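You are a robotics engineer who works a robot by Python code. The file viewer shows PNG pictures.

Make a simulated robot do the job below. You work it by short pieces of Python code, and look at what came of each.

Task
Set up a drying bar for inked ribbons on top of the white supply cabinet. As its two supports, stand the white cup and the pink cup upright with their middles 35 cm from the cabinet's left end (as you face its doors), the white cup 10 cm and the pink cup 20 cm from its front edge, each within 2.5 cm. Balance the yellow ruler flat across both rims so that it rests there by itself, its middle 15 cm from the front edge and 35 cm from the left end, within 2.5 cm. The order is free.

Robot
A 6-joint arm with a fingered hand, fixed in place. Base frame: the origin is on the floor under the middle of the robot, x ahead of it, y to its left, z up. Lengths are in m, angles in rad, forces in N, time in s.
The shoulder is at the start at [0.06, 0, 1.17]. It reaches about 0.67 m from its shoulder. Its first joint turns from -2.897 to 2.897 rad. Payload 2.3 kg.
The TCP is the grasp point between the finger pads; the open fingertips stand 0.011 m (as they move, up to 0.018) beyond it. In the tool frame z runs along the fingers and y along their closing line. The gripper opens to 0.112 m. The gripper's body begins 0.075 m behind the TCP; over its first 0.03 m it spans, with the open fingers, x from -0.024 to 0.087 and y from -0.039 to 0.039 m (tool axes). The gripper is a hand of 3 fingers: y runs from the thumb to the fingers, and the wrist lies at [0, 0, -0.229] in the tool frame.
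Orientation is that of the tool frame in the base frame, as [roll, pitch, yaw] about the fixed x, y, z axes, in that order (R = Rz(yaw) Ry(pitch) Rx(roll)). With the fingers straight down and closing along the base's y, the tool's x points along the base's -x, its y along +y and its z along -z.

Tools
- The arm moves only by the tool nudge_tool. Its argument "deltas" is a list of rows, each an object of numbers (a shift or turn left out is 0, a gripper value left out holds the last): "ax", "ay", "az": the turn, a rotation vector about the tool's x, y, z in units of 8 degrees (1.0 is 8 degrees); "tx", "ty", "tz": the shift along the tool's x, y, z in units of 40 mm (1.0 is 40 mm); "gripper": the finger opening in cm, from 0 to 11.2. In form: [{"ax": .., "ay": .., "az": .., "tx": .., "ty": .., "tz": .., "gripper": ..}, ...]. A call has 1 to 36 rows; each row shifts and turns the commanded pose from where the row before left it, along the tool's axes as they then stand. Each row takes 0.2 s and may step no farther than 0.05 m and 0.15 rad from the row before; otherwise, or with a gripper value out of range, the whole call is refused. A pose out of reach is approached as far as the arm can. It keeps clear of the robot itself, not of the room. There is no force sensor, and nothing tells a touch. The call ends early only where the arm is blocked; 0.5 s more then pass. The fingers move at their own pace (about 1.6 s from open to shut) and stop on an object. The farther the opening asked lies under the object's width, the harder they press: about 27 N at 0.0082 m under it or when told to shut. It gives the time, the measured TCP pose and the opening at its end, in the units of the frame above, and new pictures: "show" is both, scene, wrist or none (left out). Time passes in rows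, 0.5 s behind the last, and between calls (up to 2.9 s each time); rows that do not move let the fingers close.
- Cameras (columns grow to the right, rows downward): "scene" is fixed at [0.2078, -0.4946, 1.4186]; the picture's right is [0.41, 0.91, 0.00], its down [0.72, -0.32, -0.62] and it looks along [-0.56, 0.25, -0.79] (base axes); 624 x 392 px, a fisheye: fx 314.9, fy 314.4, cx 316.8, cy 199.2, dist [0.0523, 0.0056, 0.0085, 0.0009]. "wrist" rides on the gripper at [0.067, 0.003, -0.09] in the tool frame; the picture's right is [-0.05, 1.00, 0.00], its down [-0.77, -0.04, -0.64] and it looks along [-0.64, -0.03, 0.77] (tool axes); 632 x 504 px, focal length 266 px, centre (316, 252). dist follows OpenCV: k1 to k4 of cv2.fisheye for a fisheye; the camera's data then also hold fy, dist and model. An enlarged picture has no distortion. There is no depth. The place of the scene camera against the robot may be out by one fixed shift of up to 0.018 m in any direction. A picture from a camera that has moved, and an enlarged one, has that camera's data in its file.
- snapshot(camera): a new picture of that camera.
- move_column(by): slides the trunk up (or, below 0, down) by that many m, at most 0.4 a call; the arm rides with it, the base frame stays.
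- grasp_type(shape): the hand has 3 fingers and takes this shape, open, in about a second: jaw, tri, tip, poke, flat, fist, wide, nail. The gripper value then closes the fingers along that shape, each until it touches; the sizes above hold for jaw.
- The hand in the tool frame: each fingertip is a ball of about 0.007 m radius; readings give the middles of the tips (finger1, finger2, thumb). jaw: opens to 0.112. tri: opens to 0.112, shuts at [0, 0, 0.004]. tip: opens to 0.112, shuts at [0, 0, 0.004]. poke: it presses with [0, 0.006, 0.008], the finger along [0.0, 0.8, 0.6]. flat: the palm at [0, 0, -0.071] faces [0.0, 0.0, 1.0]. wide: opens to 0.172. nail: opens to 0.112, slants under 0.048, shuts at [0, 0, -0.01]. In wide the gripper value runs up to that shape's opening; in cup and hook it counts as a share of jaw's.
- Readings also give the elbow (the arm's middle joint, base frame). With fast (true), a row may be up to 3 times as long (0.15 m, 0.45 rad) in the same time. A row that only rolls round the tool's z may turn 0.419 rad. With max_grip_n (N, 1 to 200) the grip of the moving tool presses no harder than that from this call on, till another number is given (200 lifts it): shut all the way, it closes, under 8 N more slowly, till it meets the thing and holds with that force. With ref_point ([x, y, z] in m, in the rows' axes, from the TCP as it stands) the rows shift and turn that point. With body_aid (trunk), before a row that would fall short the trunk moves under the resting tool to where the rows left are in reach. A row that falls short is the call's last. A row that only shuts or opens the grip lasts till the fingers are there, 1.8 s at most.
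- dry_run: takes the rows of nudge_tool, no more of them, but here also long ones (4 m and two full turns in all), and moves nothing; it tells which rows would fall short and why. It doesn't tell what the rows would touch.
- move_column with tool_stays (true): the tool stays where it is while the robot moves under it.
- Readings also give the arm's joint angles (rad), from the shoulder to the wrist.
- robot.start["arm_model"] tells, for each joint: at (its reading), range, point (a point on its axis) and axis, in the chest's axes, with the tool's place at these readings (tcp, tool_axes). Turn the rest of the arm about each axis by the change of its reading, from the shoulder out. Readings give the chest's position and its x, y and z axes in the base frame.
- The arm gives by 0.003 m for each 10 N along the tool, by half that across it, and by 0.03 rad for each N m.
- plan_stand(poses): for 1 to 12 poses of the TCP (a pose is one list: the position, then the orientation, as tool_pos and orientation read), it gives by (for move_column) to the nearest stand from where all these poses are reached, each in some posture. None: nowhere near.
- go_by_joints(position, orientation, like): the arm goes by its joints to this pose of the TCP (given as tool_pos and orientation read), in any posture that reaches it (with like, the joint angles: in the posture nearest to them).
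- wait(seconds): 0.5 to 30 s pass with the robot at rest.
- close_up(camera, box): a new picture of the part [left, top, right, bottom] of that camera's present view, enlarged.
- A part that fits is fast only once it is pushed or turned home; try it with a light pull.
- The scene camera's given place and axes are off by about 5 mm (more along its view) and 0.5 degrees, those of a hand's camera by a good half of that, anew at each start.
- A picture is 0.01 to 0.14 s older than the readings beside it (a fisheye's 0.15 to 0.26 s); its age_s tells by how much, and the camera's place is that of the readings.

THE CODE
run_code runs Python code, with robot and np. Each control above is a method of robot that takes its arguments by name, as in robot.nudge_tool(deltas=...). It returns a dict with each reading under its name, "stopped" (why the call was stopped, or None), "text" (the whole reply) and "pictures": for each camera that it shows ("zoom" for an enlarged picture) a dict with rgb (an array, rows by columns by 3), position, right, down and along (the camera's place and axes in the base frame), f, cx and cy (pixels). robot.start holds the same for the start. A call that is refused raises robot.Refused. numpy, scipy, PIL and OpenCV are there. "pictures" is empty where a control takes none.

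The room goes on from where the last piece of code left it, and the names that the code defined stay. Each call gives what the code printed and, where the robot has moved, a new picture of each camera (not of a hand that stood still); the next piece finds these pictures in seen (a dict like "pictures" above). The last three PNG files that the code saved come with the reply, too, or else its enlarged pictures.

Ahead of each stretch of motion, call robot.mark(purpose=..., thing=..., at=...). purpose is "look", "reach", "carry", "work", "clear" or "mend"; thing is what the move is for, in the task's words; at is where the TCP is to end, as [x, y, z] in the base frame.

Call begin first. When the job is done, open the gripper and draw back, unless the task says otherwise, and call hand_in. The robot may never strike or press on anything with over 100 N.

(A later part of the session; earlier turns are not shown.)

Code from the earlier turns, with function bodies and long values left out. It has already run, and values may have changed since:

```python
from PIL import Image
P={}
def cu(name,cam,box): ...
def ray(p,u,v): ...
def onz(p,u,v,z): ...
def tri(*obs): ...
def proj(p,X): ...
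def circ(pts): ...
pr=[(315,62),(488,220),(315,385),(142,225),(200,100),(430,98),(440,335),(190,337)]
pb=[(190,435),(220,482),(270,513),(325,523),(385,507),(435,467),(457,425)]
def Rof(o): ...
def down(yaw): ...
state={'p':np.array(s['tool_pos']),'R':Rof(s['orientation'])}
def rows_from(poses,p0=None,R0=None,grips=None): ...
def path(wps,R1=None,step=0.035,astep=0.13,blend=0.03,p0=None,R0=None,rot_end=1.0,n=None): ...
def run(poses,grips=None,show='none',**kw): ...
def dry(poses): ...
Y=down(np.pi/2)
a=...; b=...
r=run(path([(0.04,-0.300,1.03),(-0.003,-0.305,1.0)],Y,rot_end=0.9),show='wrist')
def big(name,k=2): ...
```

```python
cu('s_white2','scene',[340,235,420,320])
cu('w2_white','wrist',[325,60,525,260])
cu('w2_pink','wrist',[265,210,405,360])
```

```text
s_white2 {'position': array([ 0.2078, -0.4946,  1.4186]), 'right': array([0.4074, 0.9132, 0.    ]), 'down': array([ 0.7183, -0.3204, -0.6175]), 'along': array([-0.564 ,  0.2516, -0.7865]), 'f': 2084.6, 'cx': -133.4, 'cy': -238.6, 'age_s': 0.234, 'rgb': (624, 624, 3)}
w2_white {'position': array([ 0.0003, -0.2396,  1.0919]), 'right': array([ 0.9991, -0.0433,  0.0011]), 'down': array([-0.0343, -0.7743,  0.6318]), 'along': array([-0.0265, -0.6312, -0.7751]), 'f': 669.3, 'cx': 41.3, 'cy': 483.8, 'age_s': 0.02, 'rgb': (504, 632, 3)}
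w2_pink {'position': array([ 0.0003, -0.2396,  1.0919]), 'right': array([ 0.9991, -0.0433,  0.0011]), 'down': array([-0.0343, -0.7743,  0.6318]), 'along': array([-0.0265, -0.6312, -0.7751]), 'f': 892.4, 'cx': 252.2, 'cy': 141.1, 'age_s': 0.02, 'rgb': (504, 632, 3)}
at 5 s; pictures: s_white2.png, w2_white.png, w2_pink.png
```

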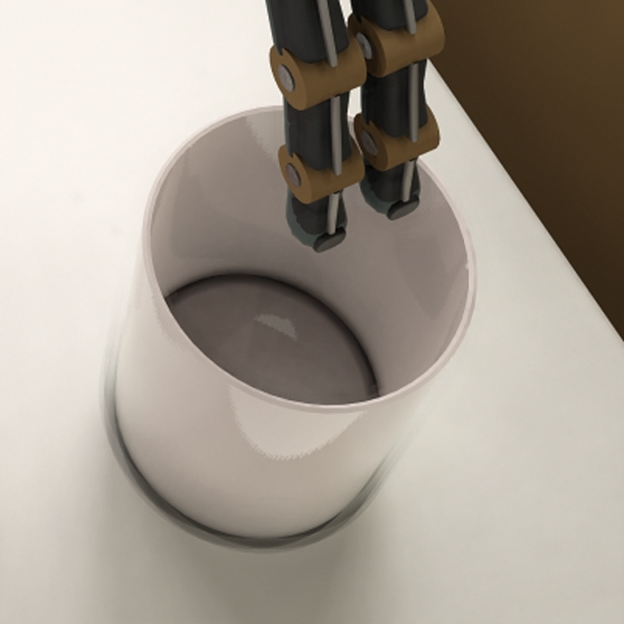

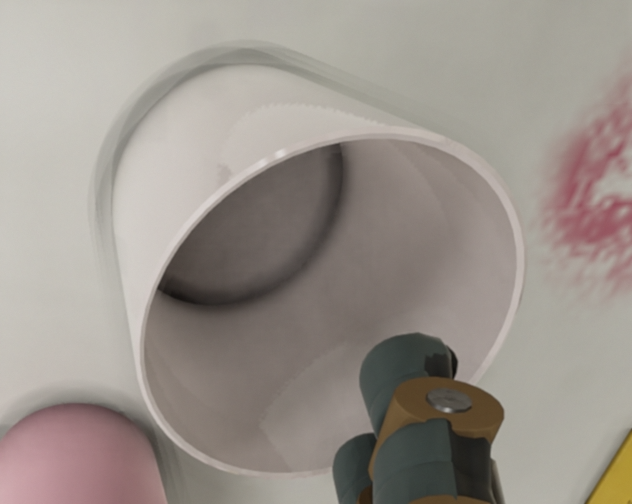

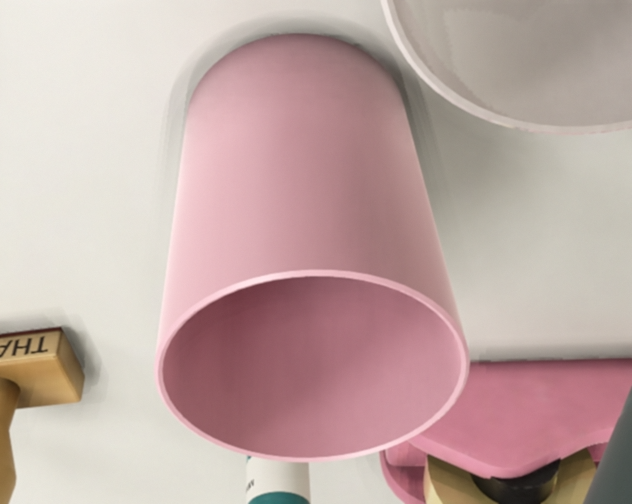

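```python
wr_w=[(385,126),(470,152),(526,255),(500,355),(280,479),(185,452),(138,355),(175,243),(275,155)]
wr_s=[(141,235),(175,148),(265,106),(477,270),(440,368),(335,412),(215,370),(160,305)]
wb_w=[(113,185),(130,135),(170,90),(215,68),(255,64)]
wb_s=[(118,415),(145,475),(200,522),(265,539),(330,520)]
pr_w=[(315,269),(420,297),(470,368),(425,432),(310,463),(200,436),(155,370),(205,300)]
pb_w=[(190,100),(220,60),(260,39),(300,33),(350,45),(390,72)]
for z in [0.95,0.955,0.96]:
    print(z,'white w',circ([onz('w2_white',u,v,z) for u,v in wr_w]),'s',circ([onz('s_white2',u,v,z) for u,v in wr_s]))
    print(z,'pink  w',circ([onz('w2_pink',u,v,z) for u,v in pr_w]),'s',circ([onz('s_pink',u,v,z) for u,v in pr]))
for z in [0.852,0.857,0.862]:
    print(z,'white w',circ([onz('w2_white',u,v,z) for u,v in wb_w]),'s',circ([onz('s_white2',u,v,z) for u,v in wb_s]))
    print(z,'pink  w',circ([onz('w2_pink',u,v,z) for u,v in pb_w]),'s',circ([onz('s_pink',u,v,z) for u,v in pb]))
print(tri(('w2',1062/2,526/2),('w1_r1',103,332),('w_ruler2',59,197)))
a=robot.snapshot(camera='wrist')['pictures']['wrist']
d=np.abs(a['rgb'].astype(int)-P['w2']['rgb'].astype(int)).max(2); print((d>40).sum())
```

```text
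0.95 white w (array([ 0.0628, -0.3136]), np.float64(0.04308115337384688), np.float64(0.000315210022007975)) s (array([ 0.052 , -0.3083]), np.float64(0.03991476272612465), np.float64(0.0003106846759668659))
0.95 pink  w (array([ 0.0076, -0.4356]), np.float64(0.04086756483498088), np.float64(0.00040118160584439225)) s (array([ 0.0057, -0.4217]), np.float64(0.038254285634231784), np.float64(0.0002973537687694988))
0.955 white w (array([ 0.0606, -0.311 ]), np.float64(0.0415631423317824), np.float64(0.00030410325590480517)) s (array([ 0.0537, -0.3103]), np.float64(0.039488868971046316), np.float64(0.00030736964528005854))
0.955 pink  w (array([ 0.0074, -0.4287]), np.float64(0.039427551979627565), np.float64(0.0003870455379851948)) s (array([ 0.0079, -0.4224]), np.float64(0.037846109304373224), np.float64(0.00029418097994351875))
0.96 white w (array([ 0.0584, -0.3084]), np.float64(0.04004513128971415), np.float64(0.00029299648980163167)) s (array([ 0.0554, -0.3123]), np.float64(0.03906297521596191), np.float64(0.00030405461459327146))
0.96 pink  w (array([ 0.0071, -0.4218]), np.float64(0.03798753912427304), np.float64(0.00037290947012599064)) s (array([ 0.01  , -0.4232]), np.float64(0.03743793297451647), np.float64(0.00029100819111755195))
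0.852 white w (array([ 0.0598, -0.3101]), np.float64(0.03809459039858932), np.float64(5.021582268152399e-05)) s (array([ 0.0523, -0.3085]), np.float64(0.03695593922708247), np.float64(0.00016182739566685604))
0.852 pink  w (array([ 0.0073, -0.4294]), np.float64(0.03751309299875228), np.float64(0.0002492041568519499)) s (array([ 0.0052, -0.422 ]), np.float64(0.03607220309452282), np.float64(9.154734338243931e-05))
0.857 white w (array([ 0.0586, -0.3086]), np.float64(0.03730062227857331), np.float64(4.916922362603755e-05)) s (array([ 0.0537, -0.3101]), np.float64(0.03662981904329415), np.float64(0.00016039933887489725))
0.857 pink  w (array([ 0.0071, -0.4254]), np.float64(0.036731244457721766), np.float64(0.00024401023945196516)) s (array([ 0.0069, -0.4226]), np.float64(0.03575388149997031), np.float64(9.073947766250693e-05))
0.862 white w (array([ 0.0573, -0.3071]), np.float64(0.03650665415855291), np.float64(4.8122624570564596e-05)) s (array([ 0.055 , -0.3117]), np.float64(0.036303698859498905), np.float64(0.00015897128208292152))
0.862 pink  w (array([ 0.007 , -0.4215]), np.float64(0.035949395916686305), np.float64(0.00023881632205196012)) s (array([ 0.0087, -0.4232]), np.float64(0.035435559905423436), np.float64(8.993161194256886e-05))
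(array([ 0.2432, -0.4591,  0.8597]), [np.float64(0.0021392280329995865), np.float64(0.0016885752358044201), np.float64(0.0009491451347293484)])
1534
at 5 s; pictures: none, as the robot has not moved
```

```python
Image.fromarray(np.hstack([a['rgb'],np.repeat(np.clip(d*3,0,255).astype(np.uint8)[...,None],3,2)])).save('diff.png')
```

```text
at 5 s; pictures: diff.png
```

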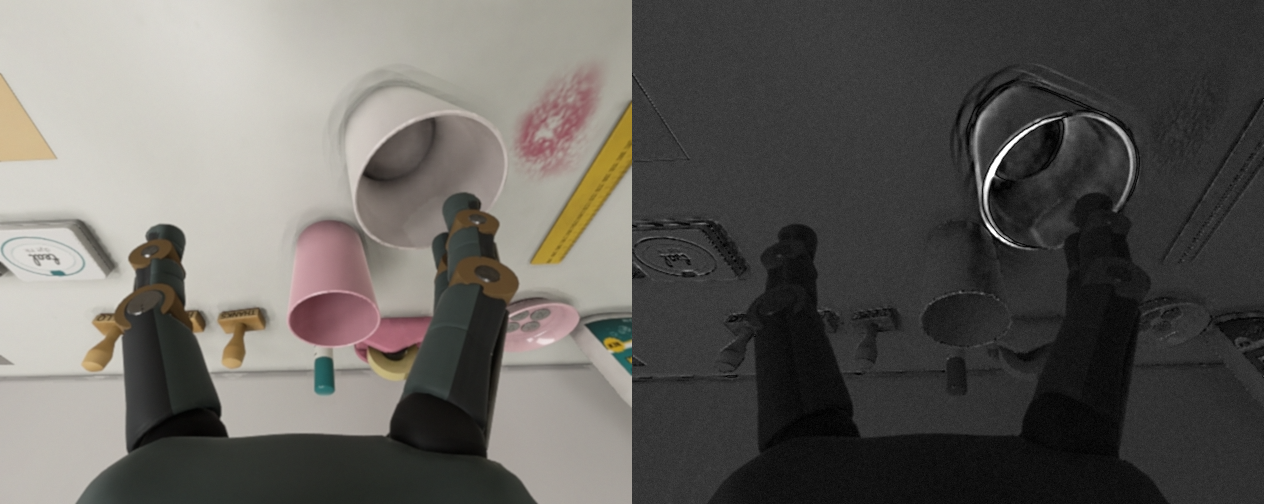

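```python
b=robot.snapshot(camera='wrist'); print(b['text'])
b=b['pictures']['wrist']
g=lambda x: x['rgb'].astype(float).mean(2)/x['rgb'].mean()*128
print((np.abs(g(a)-g(b))>25).sum(),(np.abs(g(a)-g(P['w2']))>25).sum())
p=cu('w2_white_b','wrist',[325,60,525,260])
print((np.abs(g(p)-g(P['w2_white']))>25).sum())
```

```text
taken
0 1526
w2_white_b {'position': array([ 0.0003, -0.2396,  1.0919]), 'right': array([ 0.9991, -0.0433,  0.0011]), 'down': array([-0.0343, -0.7743,  0.6318]), 'along': array([-0.0265, -0.6312, -0.7751]), 'f': 669.3, 'cx': 41.3, 'cy': 483.8, 'age_s': 0.02, 'rgb': (504, 632, 3)}
0
at 5 s; pictures: w2_white_b.png
```

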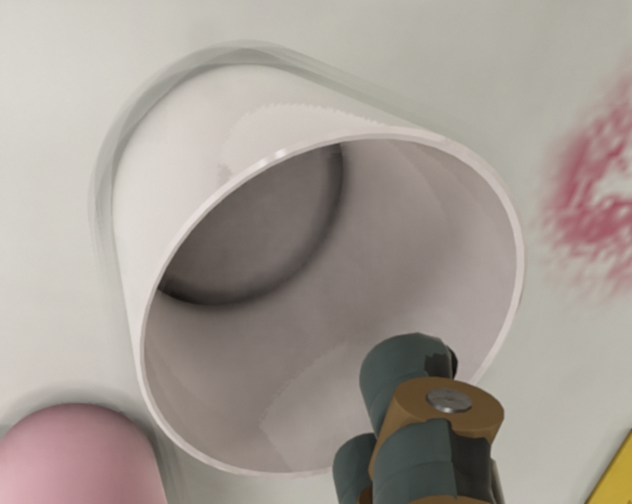

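```python
robot.mark(purpose='reach',thing='white cup',at=[0.058,-0.309,0.927])
r=run(path([(0.058,-0.308,0.99)],Y),show='wrist')
P['w3']=r['pictures']['wrist']
from PIL import ImageDraw
def overlay(p,name,curves,k=2):
    if isinstance(p,str): p=P[p]
    im=Image.fromarray(p['rgb']); im=im.resize((im.width*k,im.height*k),Image.LANCZOS); dr=ImageDraw.Draw(im)
    for c in curves:
        uv=(proj(p,c)+0.5)*k
        for u,v in uv: dr.ellipse([u-1.5,v-1.5,u+1.5,v+1.5],fill=(0,0,255))
    im.save(name+'.png')
def ring(x,y,z,r,n=48): t=np.linspace(0,2*np.pi,n,endpoint=False); return np.c_[x+r*np.cos(t),y+r*np.sin(t),z+0*t]
overlay('w3','w3o',[ring(0.058,-0.309,0.959,0.04),ring(0.007,-0.423,0.959,0.038)])
```

```text
t 6.4 pos [0.0594, -0.3094, 0.9892] ori [3.139, -0.003, 1.576] gap 0.112 stopped None err [ 0.0014 -0.0014 -0.0008] [ 0.003  -0.0026  0.0052]
  joints [1.571, 0.541, 0.0, 1.843, -0.234, 0.887, -1.808] chest [-0.001, -0.0003, 1.1698] tips [[0.0103, 0.0617, 0.0047], [-0.0105, 0.0624, 0.0043], [-0.0001, -0.0628, 0.0032]]
at 6 s; pictures: scene, wrist, w3o.png
```

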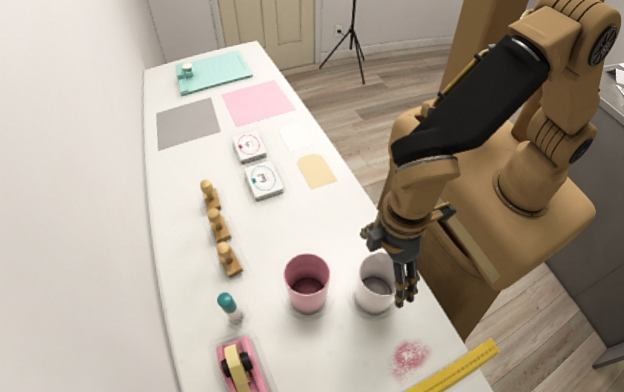

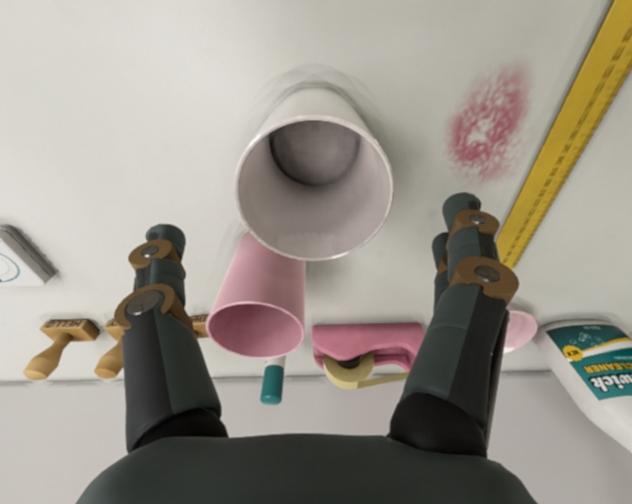

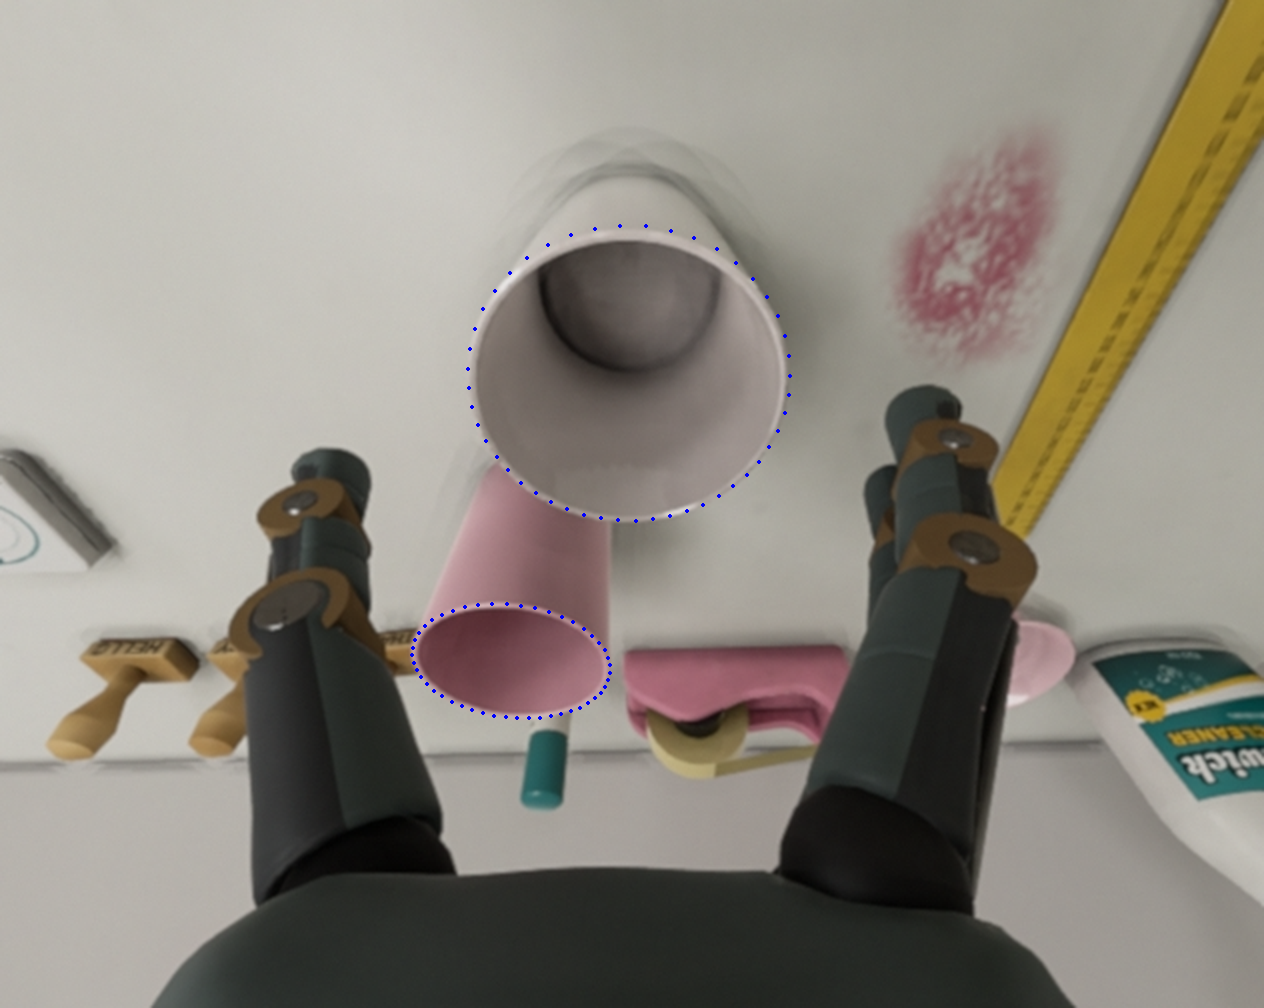

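```python
ps=path([(0.0575,-0.308,0.932)],Y,step=0.025)
g=[None]*len(ps); ps.append(ps[-1]); g.append(6.8)
r=run(ps,g,max_grip_n=14)
```

```text
t 9.5 pos [0.0595, -0.3096, 0.9317] ori [3.136, -0.003, 1.576] gap 0.0699 stopped None err [ 0.002  -0.0016 -0.0003] [ 0.003  -0.0056  0.0052]
  joints [1.571, 0.712, 0.0, 1.871, -0.162, 0.653, -1.749] chest [-0.0008, -0.0004, 1.1698] tips [[0.0099, 0.0398, 0.0048], [-0.0107, 0.0399, 0.005], [-0.0009, -0.045, 0.0037]]
at 9 s; pictures: scene, wrist
```

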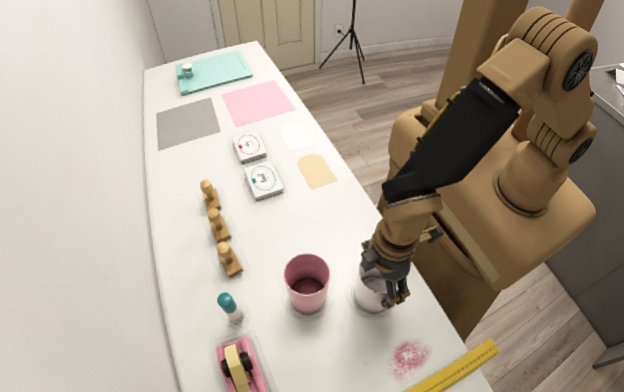

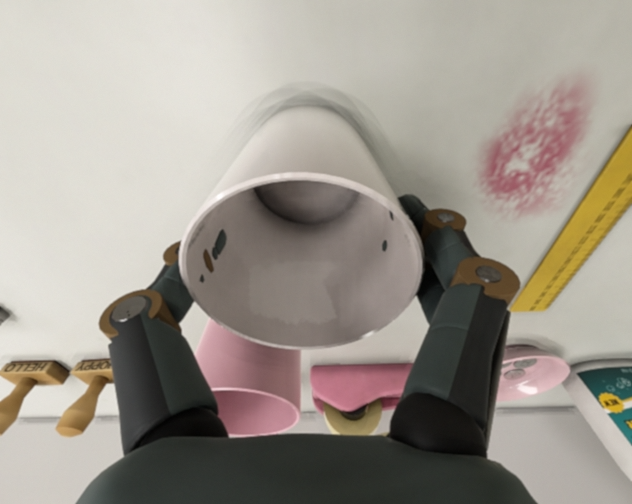

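```python
robot.mark(purpose='carry',thing='white cup',at=[0.148,-0.295,0.932])
r=run(path([(0.0575,-0.308,0.957),(0.148,-0.2945,0.957),(0.148,-0.2945,0.9318)],Y,step=0.02,blend=0.02),show='wrist')
P['w4']=r['pictures']['wrist']
overlay('w4','w4o',[ring(0.148,-0.296,0.959,0.04),ring(0.148,-0.296,0.859,0.037),ring(0.007,-0.423,0.959,0.038)])
```

```text
t 11.6 pos [0.1483, -0.2982, 0.9312] ori [3.139, -0.003, 1.577] gap 0.0691 stopped None err [ 0.0003 -0.0037 -0.0006] [ 0.003  -0.0026  0.0062]
  joints [1.279, 0.717, 0.0, 1.862, -0.164, 0.654, -1.457] chest [-0.0007, -0.0005, 1.1699] tips [[0.0096, 0.0393, 0.0039], [-0.0106, 0.0393, 0.0044], [0.0006, -0.047, 0.0028]]
at 12 s; pictures: scene, wrist, w4o.png
```

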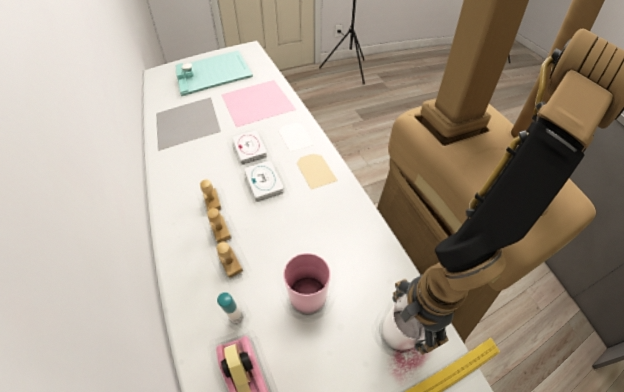

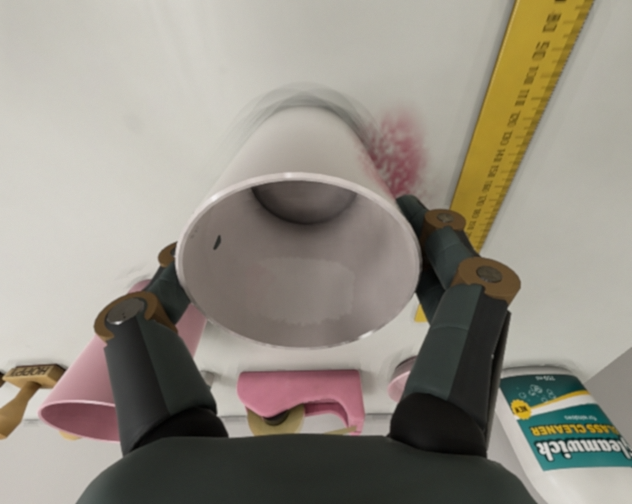

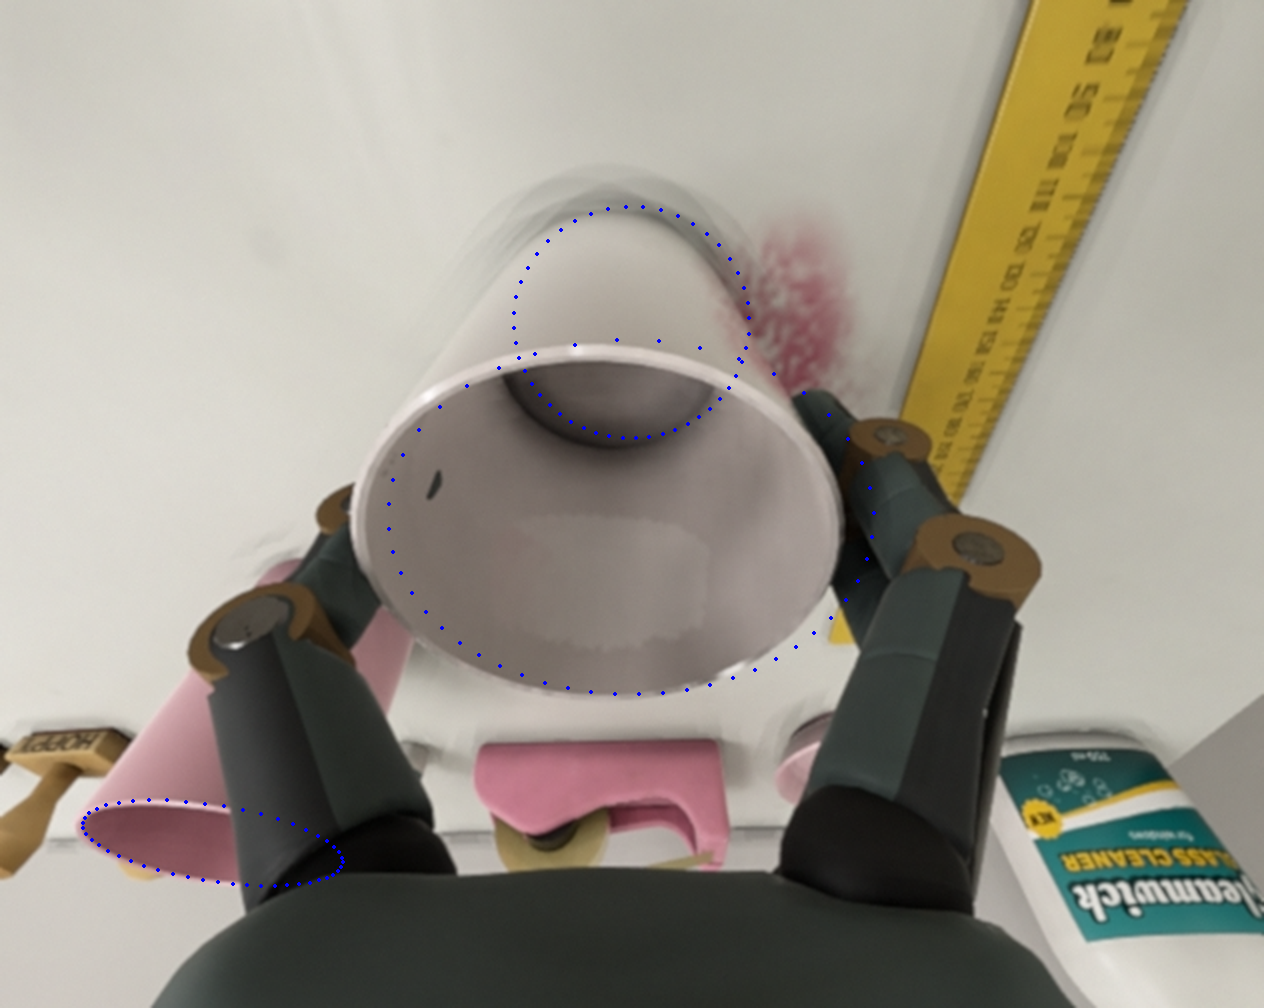

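```python
cu('w4_ruler','wrist',[440,0,600,130])
robot.mark(purpose='clear',thing='white cup',at=[0.148,-0.295,0.99])
r=run([(state['p'],Y)],[11.2])
robot.mark(purpose='reach',thing='pink cup',at=[0.007,-0.423,0.932])
r=run(path([(0.148,-0.2945,1.0),(0.007,-0.421,0.992)],Y,step=0.032,blend=0.025),show='wrist')
P['w5']=r['pictures']['wrist']
overlay('w5','w5o',[ring(0.143,-0.297,0.959,0.04),ring(0.007,-0.423,0.959,0.038)])
```

```text
w4_ruler {'position': array([ 0.151 , -0.2302,  1.0228]), 'right': array([ 0.9991, -0.0416,  0.0011]), 'down': array([-0.0328, -0.773 ,  0.6336]), 'along': array([-0.0256, -0.633 , -0.7737]), 'f': 1029.7, 'cx': -474.9, 'cy': 977.0, 'age_s': 0.046, 'rgb': (504, 632, 3)}
t 13.2 pos [0.1491, -0.2959, 0.9304] ori [3.139, -0.003, 1.577] gap 0.1113 stopped None err [ 0.0011 -0.0014 -0.0014] [ 0.003  -0.0026  0.0062]
  joints [1.278, 0.719, 0.0, 1.866, -0.164, 0.651, -1.454] chest [-0.0006, -0.0003, 1.1698] tips [[0.0092, 0.0624, 0.0039], [-0.0103, 0.0628, 0.0049], [0.0003, -0.0645, 0.0033]]
t 15.7 pos [0.0076, -0.4221, 0.9909] ori [3.137, -0.005, 1.577] gap 0.1113 stopped None err [ 0.0006 -0.0011 -0.0011] [ 0.005  -0.0046  0.0062]
  joints [1.693, 1.07, 0.0, 0.798, -0.443, 1.522, -2.143] chest [-0.0011, -0.0007, 1.1698] tips [[0.0092, 0.0624, 0.0039], [-0.0103, 0.0628, 0.0049], [0.0003, -0.0645, 0.0033]]
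at 16 s; pictures: scene, wrist, w4_ruler.png, w5o.png
```

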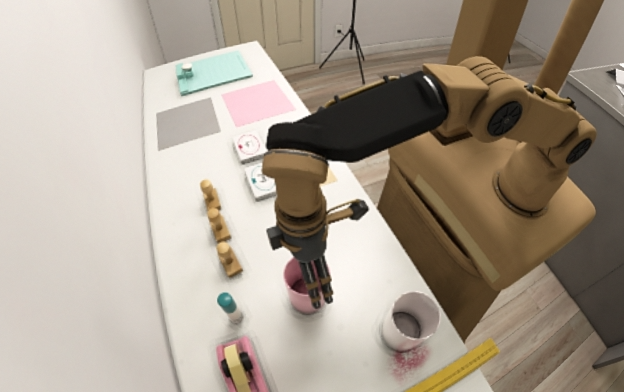

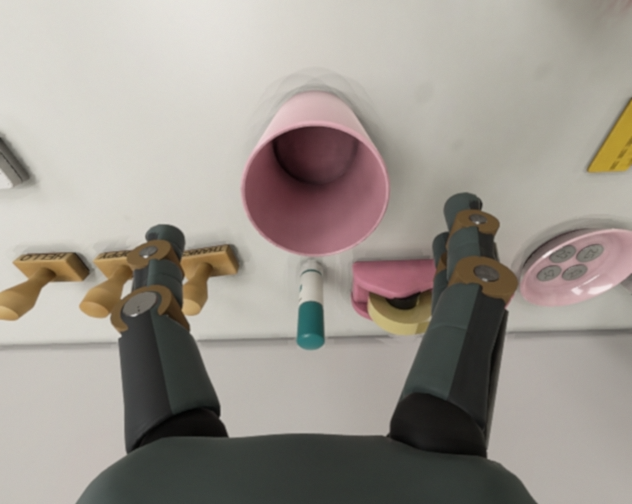

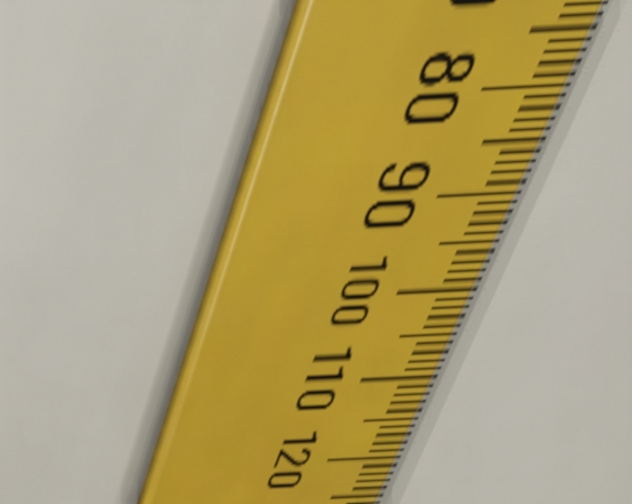

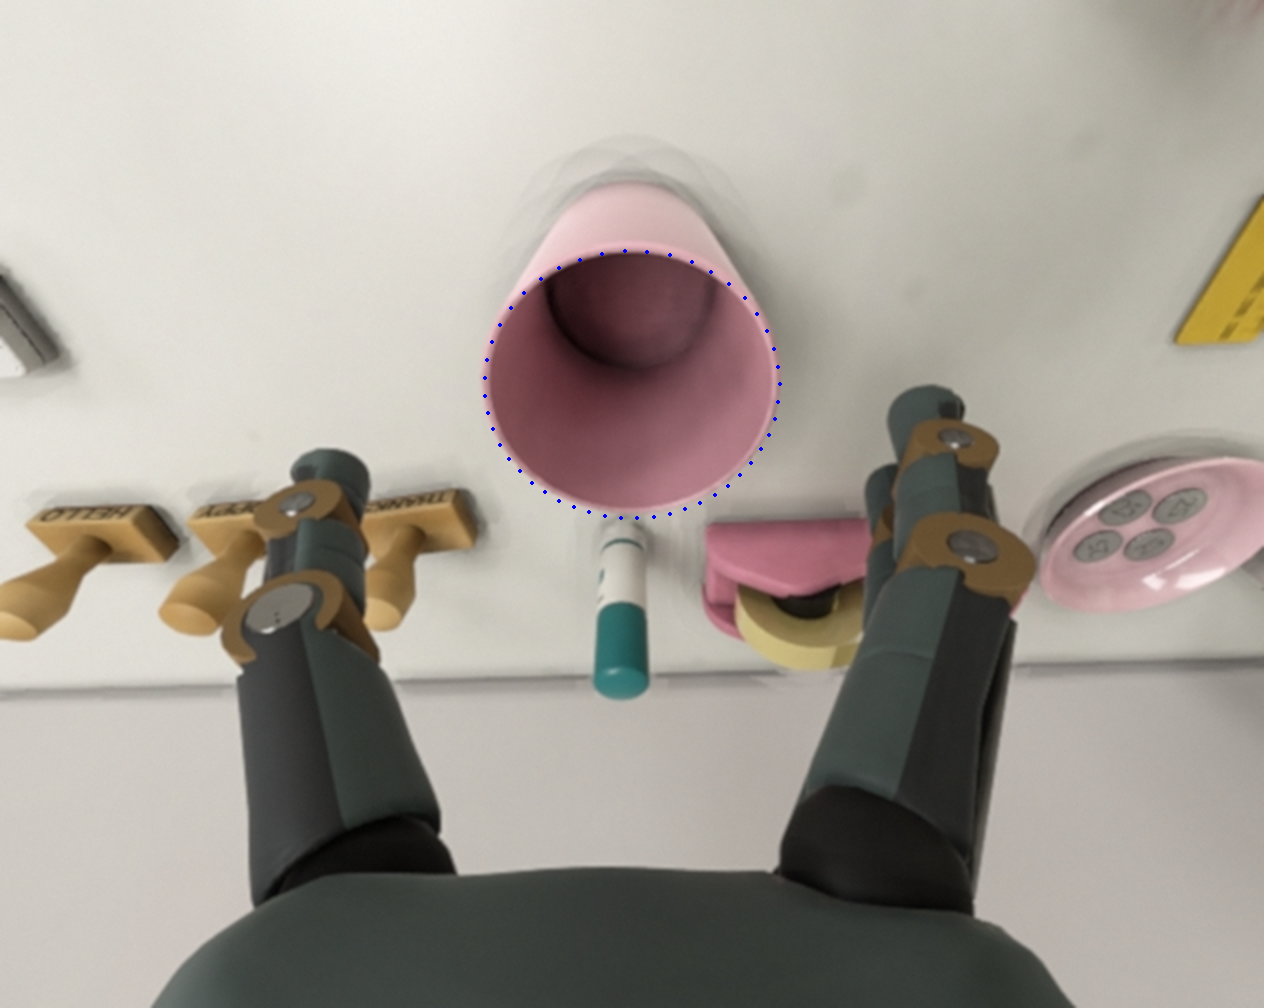

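```python
ps=path([(0.007,-0.4205,0.932)],Y,step=0.025)
g=[None]*len(ps); ps.append(ps[-1]); g.append(6.4)
r=run(ps,g,max_grip_n=14,show='both')
P['w6']=r['pictures']['wrist']
overlay('w6','w6o',[ring(0.007,-0.4215,0.959,0.038)])
cu('s_white3','scene',[370,280,450,360])
```

```text
t 19.4 pos [0.0069, -0.421, 0.9305] ori [3.137, -0.003, 1.576] gap 0.0659 stopped None err [-0.0001 -0.0005 -0.0015] [ 0.003  -0.0046  0.0052]
  joints [1.693, 1.185, 0.0, 0.853, -0.363, 1.306, -2.063] chest [-0.0011, -0.0007, 1.1698] tips [[0.0104, 0.0382, 0.0044], [-0.0106, 0.0371, 0.0049], [-0.0001, -0.0442, 0.0044]]
s_white3 {'position': array([ 0.2078, -0.4946,  1.4186]), 'right': array([0.4074, 0.9132, 0.    ]), 'down': array([ 0.7183, -0.3204, -0.6175]), 'along': array([-0.564 ,  0.2516, -0.7865]), 'f': 1950.7, 'cx': -328.3, 'cy': -515.2, 'age_s': 0.205, 'rgb': (624, 624, 3)}
at 19 s; pictures: scene, wrist, w6o.png, s_white3.png
```

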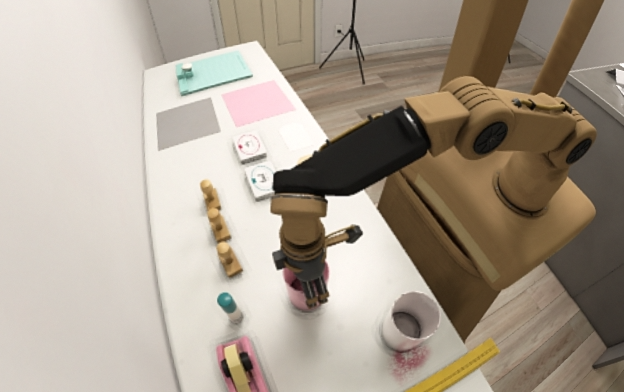

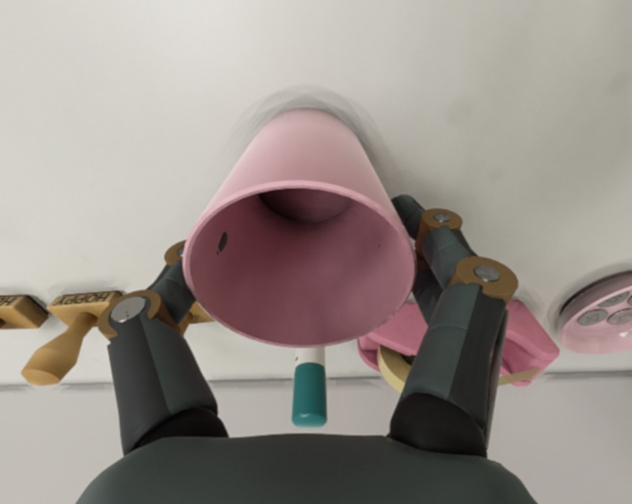

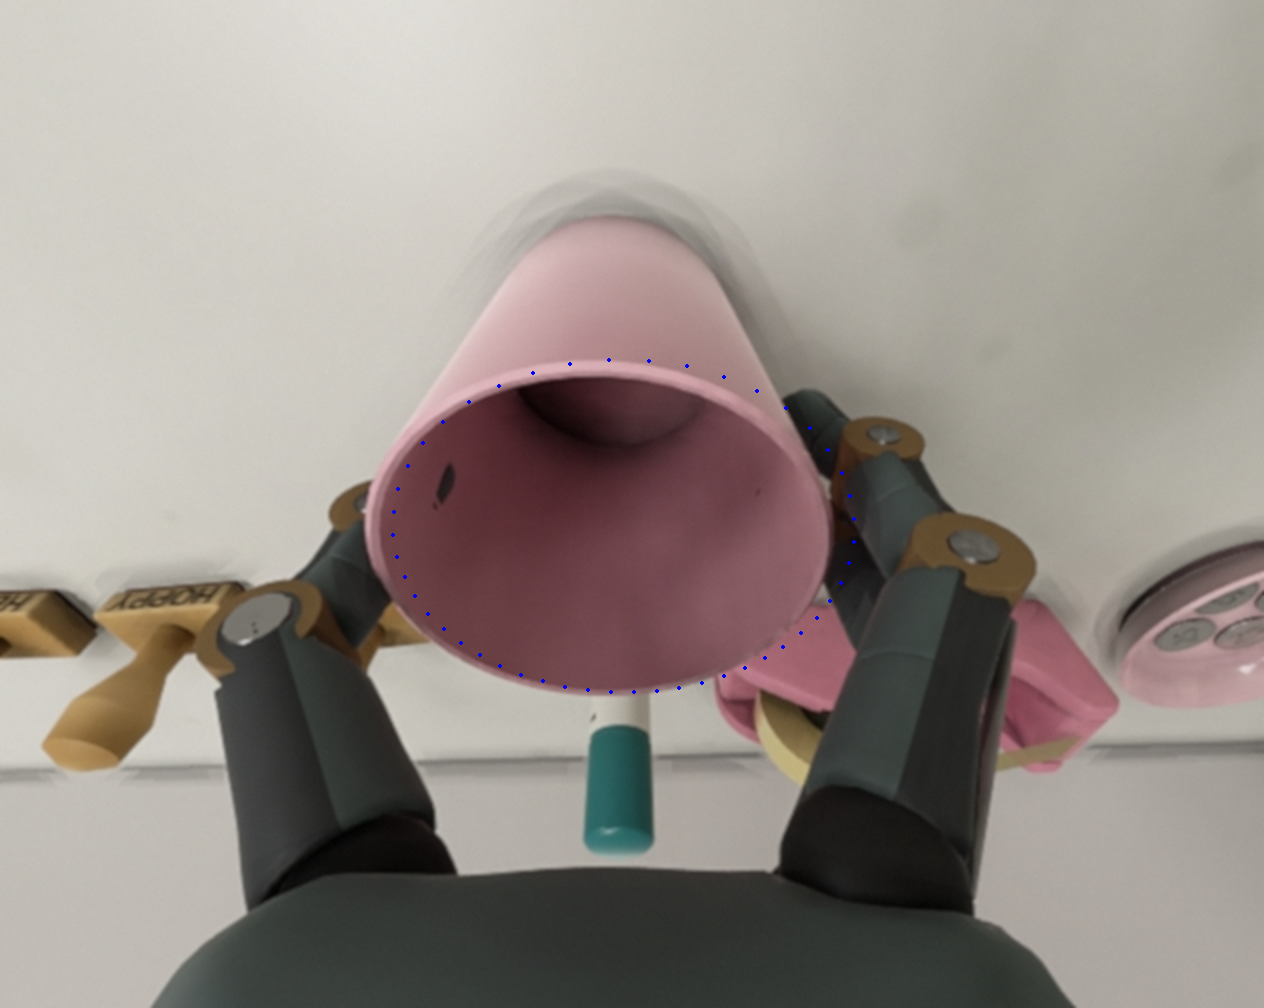

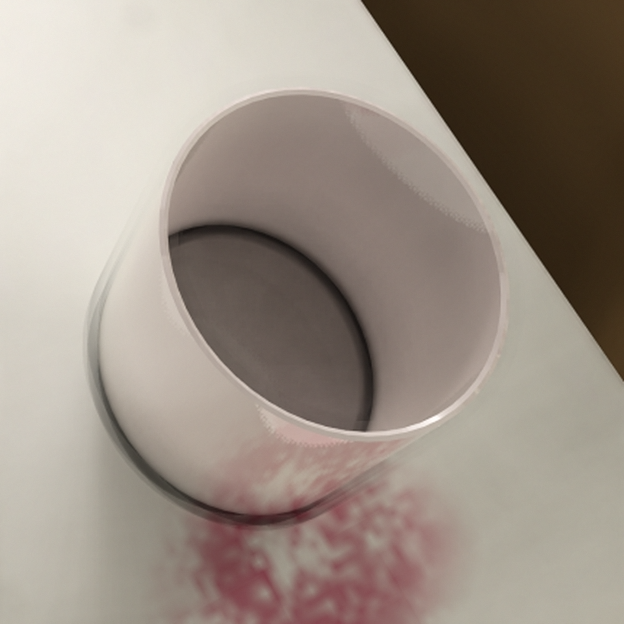

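```python
print(circ([onz('s_white3',u,v,0.959) for u,v in [(160,215),(200,130),(300,89),(420,130),(490,220),(507,305),(465,405),(375,441),(260,405),(185,315)]]))
robot.mark(purpose='carry',thing='pink cup',at=[0.15,-0.405,0.931])
r=run(path([(0.007,-0.4205,0.957),(0.1505,-0.4045,0.957),(0.1505,-0.4045,0.9315)],Y,step=0.024,blend=0.02),show='wrist')
P['w7']=r['pictures']['wrist']
overlay('w7','w7o',[ring(0.146,-0.407,0.959,0.038),ring(0.146,-0.407,0.859,0.036),ring(0.143,-0.297,0.959,0.04)])
```

```text
(array([ 0.1443, -0.3007]), np.float64(0.03883418100464747), np.float64(0.00031648850050700983))
t 21.9 pos [0.152, -0.4059, 0.9317] ori [3.139, -0.005, 1.576] gap 0.066 stopped None err [ 0.0015 -0.0014  0.0002] [ 0.005  -0.0026  0.0052]
  joints [1.347, 1.129, 0.0, 0.97, -0.337, 1.23, -1.691] chest [-0.0007, -0.0007, 1.1698] tips [[0.0103, 0.0382, 0.0051], [-0.0106, 0.0371, 0.0049], [0.0002, -0.044, 0.0032]]
at 22 s; pictures: scene, wrist, w7o.png
```

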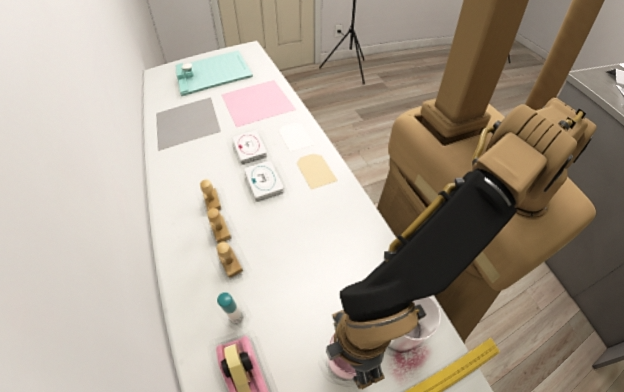

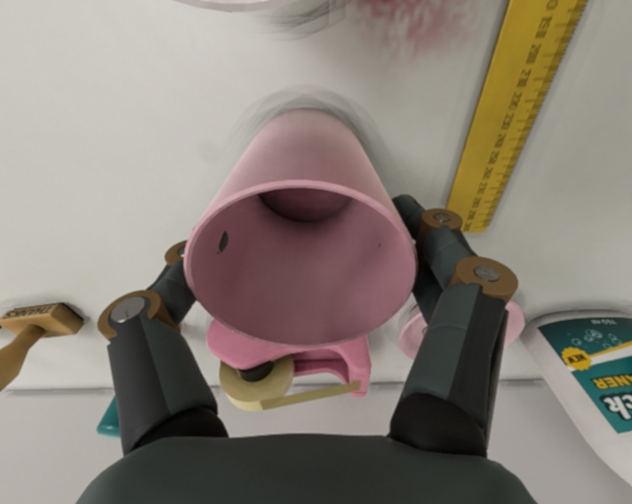

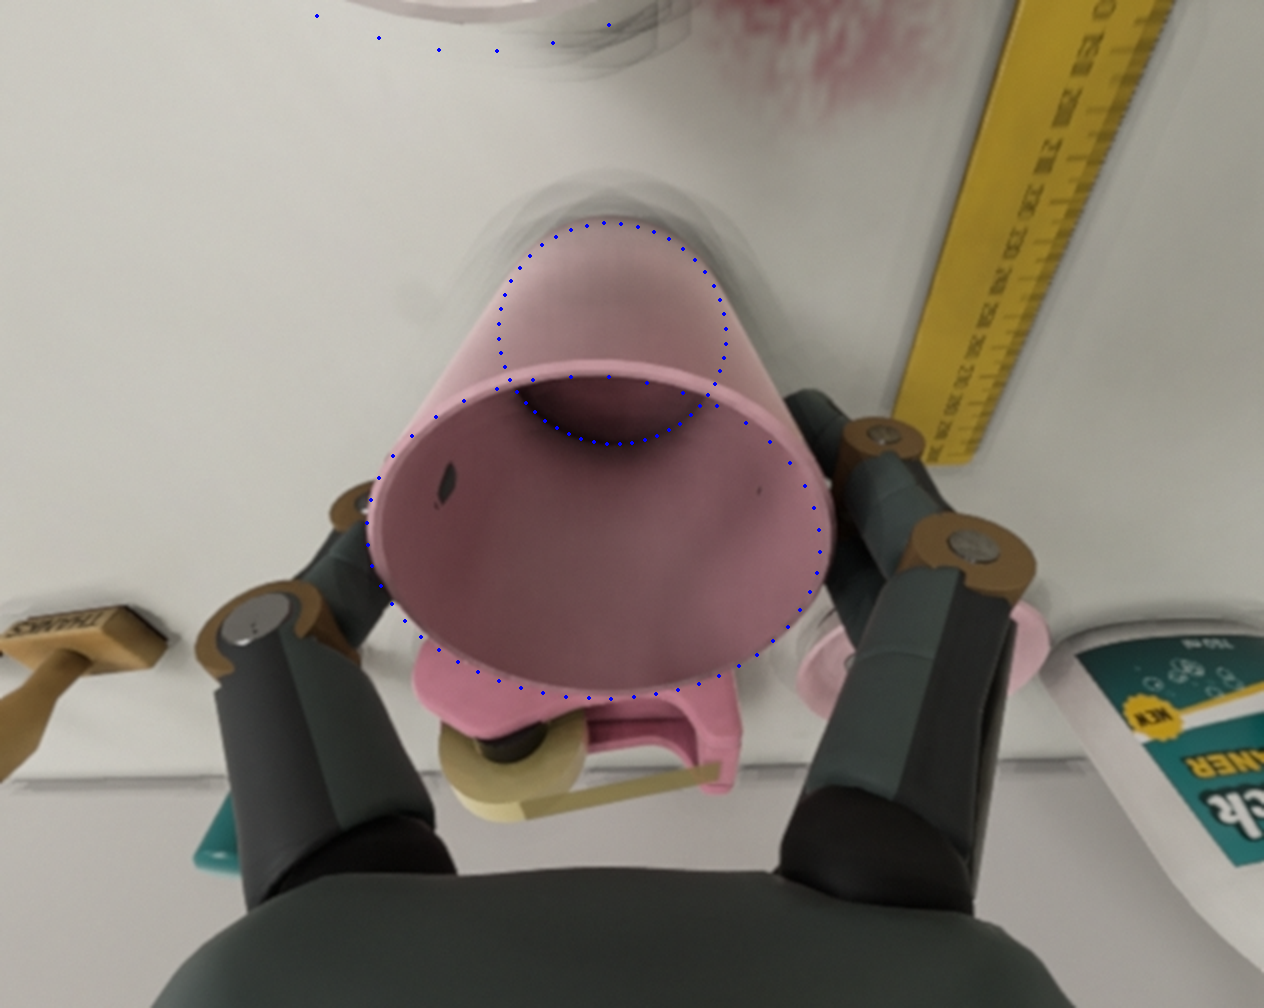

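```python
robot.mark(purpose='clear',thing='pink cup',at=[0.15,-0.405,0.99])
r=run([(state['p']+[0,0,-0.001],Y)],[11.2])
robot.mark(purpose='reach',thing='yellow ruler',at=[0.2605,-0.303,0.868])
r=run(path([(0.1505,-0.4045,1.0),(0.2605,-0.302,0.992)],Y,step=0.032,blend=0.025))
r=robot.grasp_type(shape='nail'); print(r['text'])
P['w8']=robot.snapshot(camera='wrist')['pictures']['wrist']
overlay('w8','w8o',[ring(0.147,-0.405,0.959,0.038),ring(0.143,-0.296,0.959,0.04),np.array([[x,y,0.861] for x in (0.2435,0.2775) for y in np.linspace(-0.458,-0.148,32)])])
```

```text
t 22.5 pos [0.1511, -0.4065, 0.9309] ori [3.137, -0.003, 1.576] gap 0.0681 stopped None err [ 0.0006 -0.002   0.0004] [ 0.003  -0.0046  0.0052]
  joints [1.351, 1.131, 0.0, 0.97, -0.335, 1.225, -1.695] chest [-0.0007, -0.0007, 1.1698] tips [[0.0098, 0.0396, 0.0053], [-0.0108, 0.0392, 0.0044], [0.0001, -0.0466, 0.0028]]
t 25.7 pos [0.2609, -0.3027, 0.9923] ori [3.139, -0.003, 1.577] gap 0.1116 stopped None err [ 0.0004 -0.0007  0.0003] [ 0.003  -0.0026  0.0062]
  joints [0.986, 0.733, 0.0, 1.464, -0.297, 1.11, -1.293] chest [-0.0008, 0.0017, 1.1708] tips [[0.0099, 0.0618, 0.0054], [-0.0097, 0.063, 0.004], [0.0, -0.0637, 0.0037]]
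clock: 26.6
tool_pos: [0.2608, -0.3027, 0.9923]
orientation: [3.139, -0.003, 1.577]
finger_gap: 0.1116
shape: nail
fingertips: [[0.0099, 0.0618, 0.0054], [-0.0097, 0.063, 0.004], [0.0, -0.0637, 0.0037]]
joint angles: [0.986, 0.733, 0.0, 1.464, -0.297, 1.108, -1.293]
elbow: [0.1578, -0.1439, 1.3216]
trunk travel left (down, up): [-0.525, 0.065]
chest position: [-0.0008, 0.0017, 1.1708]
chest axes: [[1.0, 0.0, 0.0007], [0.0, 1.0, -0.0001], [-0.0007, 0.0001, 1.0]]
at 27 s; pictures: scene, wrist, w8o.png
```

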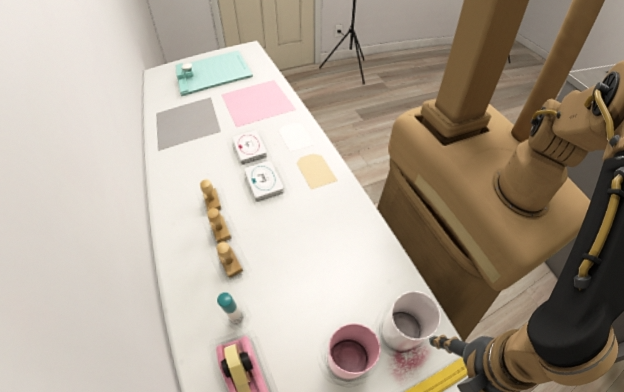

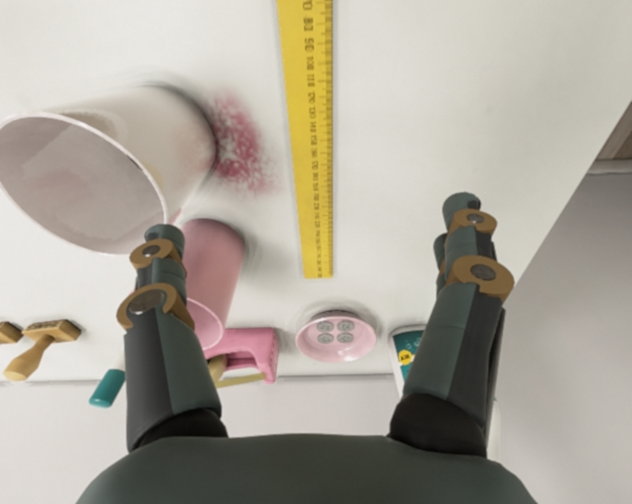

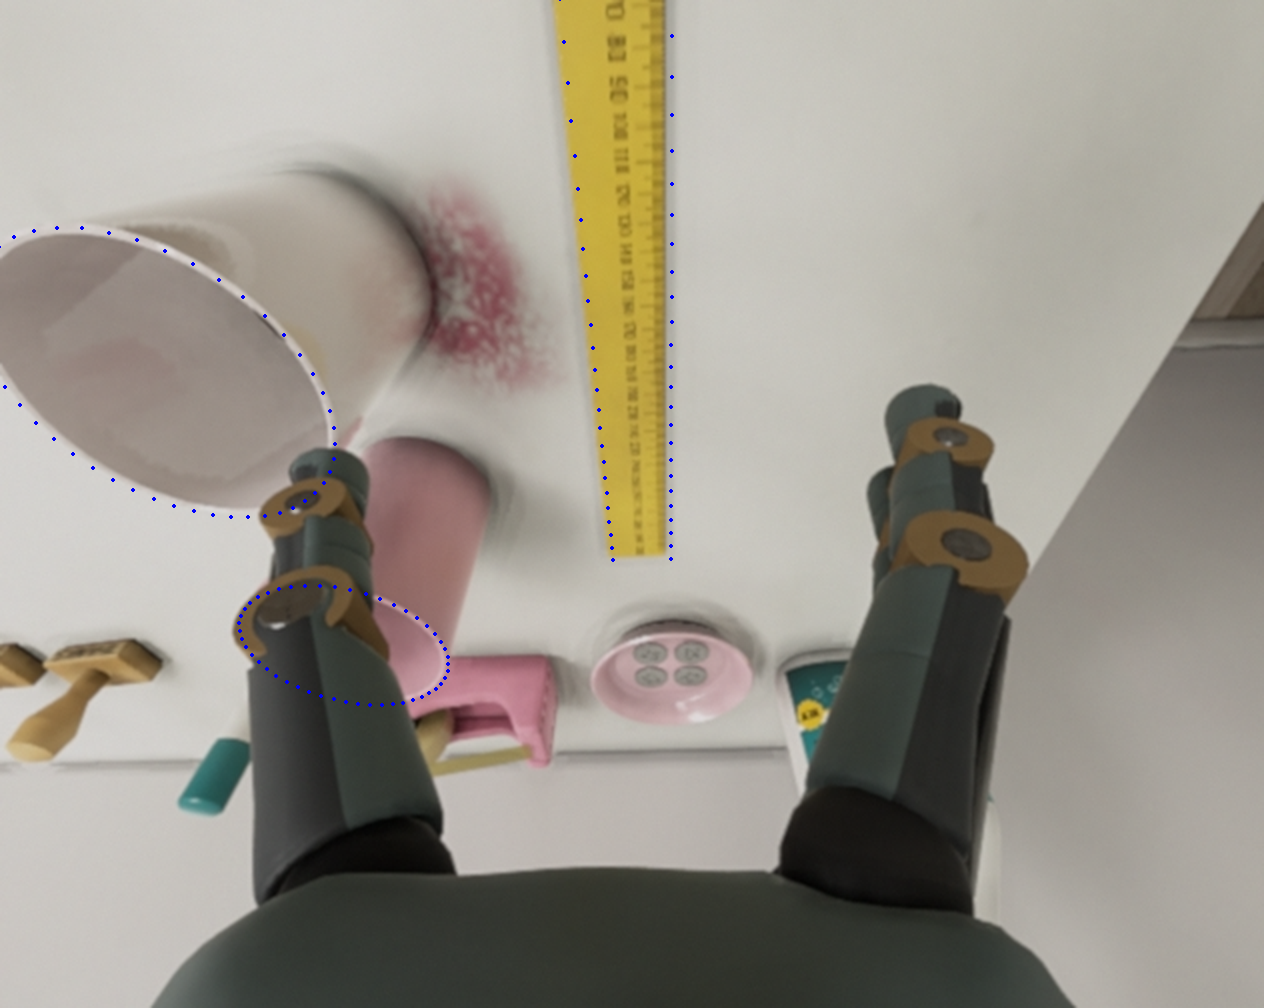

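```python
cu('w8_a','wrist',[245,0,385,110])
cu('w8_b','wrist',[260,200,370,288])
cu('s_cups2','scene',[320,280,450,392])
```

```text
w8_a {'position': array([ 0.2646, -0.2357,  1.0822]), 'right': array([ 0.9991, -0.0433,  0.0013]), 'down': array([-0.0343, -0.7732,  0.6332]), 'along': array([-0.0264, -0.6326, -0.7739]), 'f': 1198.9, 'cx': 320.5, 'cy': 1137.6, 'age_s': 0.026, 'rgb': (504, 632, 3)}
w8_b {'position': array([ 0.2646, -0.2357,  1.0822]), 'right': array([ 0.9991, -0.0433,  0.0013]), 'down': array([-0.0343, -0.7732,  0.6332]), 'along': array([-0.0264, -0.6326, -0.7739]), 'f': 1521.1, 'cx': 321.7, 'cy': 297.8, 'age_s': 0.026, 'rgb': (504, 632, 3)}
s_cups2 {'position': array([ 0.2078, -0.4946,  1.4186]), 'right': array([0.4074, 0.9132, 0.    ]), 'down': array([ 0.7183, -0.3204, -0.6175]), 'along': array([-0.564 ,  0.2516, -0.7865]), 'f': 1270.9, 'cx': -13.2, 'cy': -316.1, 'age_s': 0.206, 'rgb': (624, 624, 3)}
at 27 s; pictures: w8_a.png, w8_b.png, s_cups2.png
```

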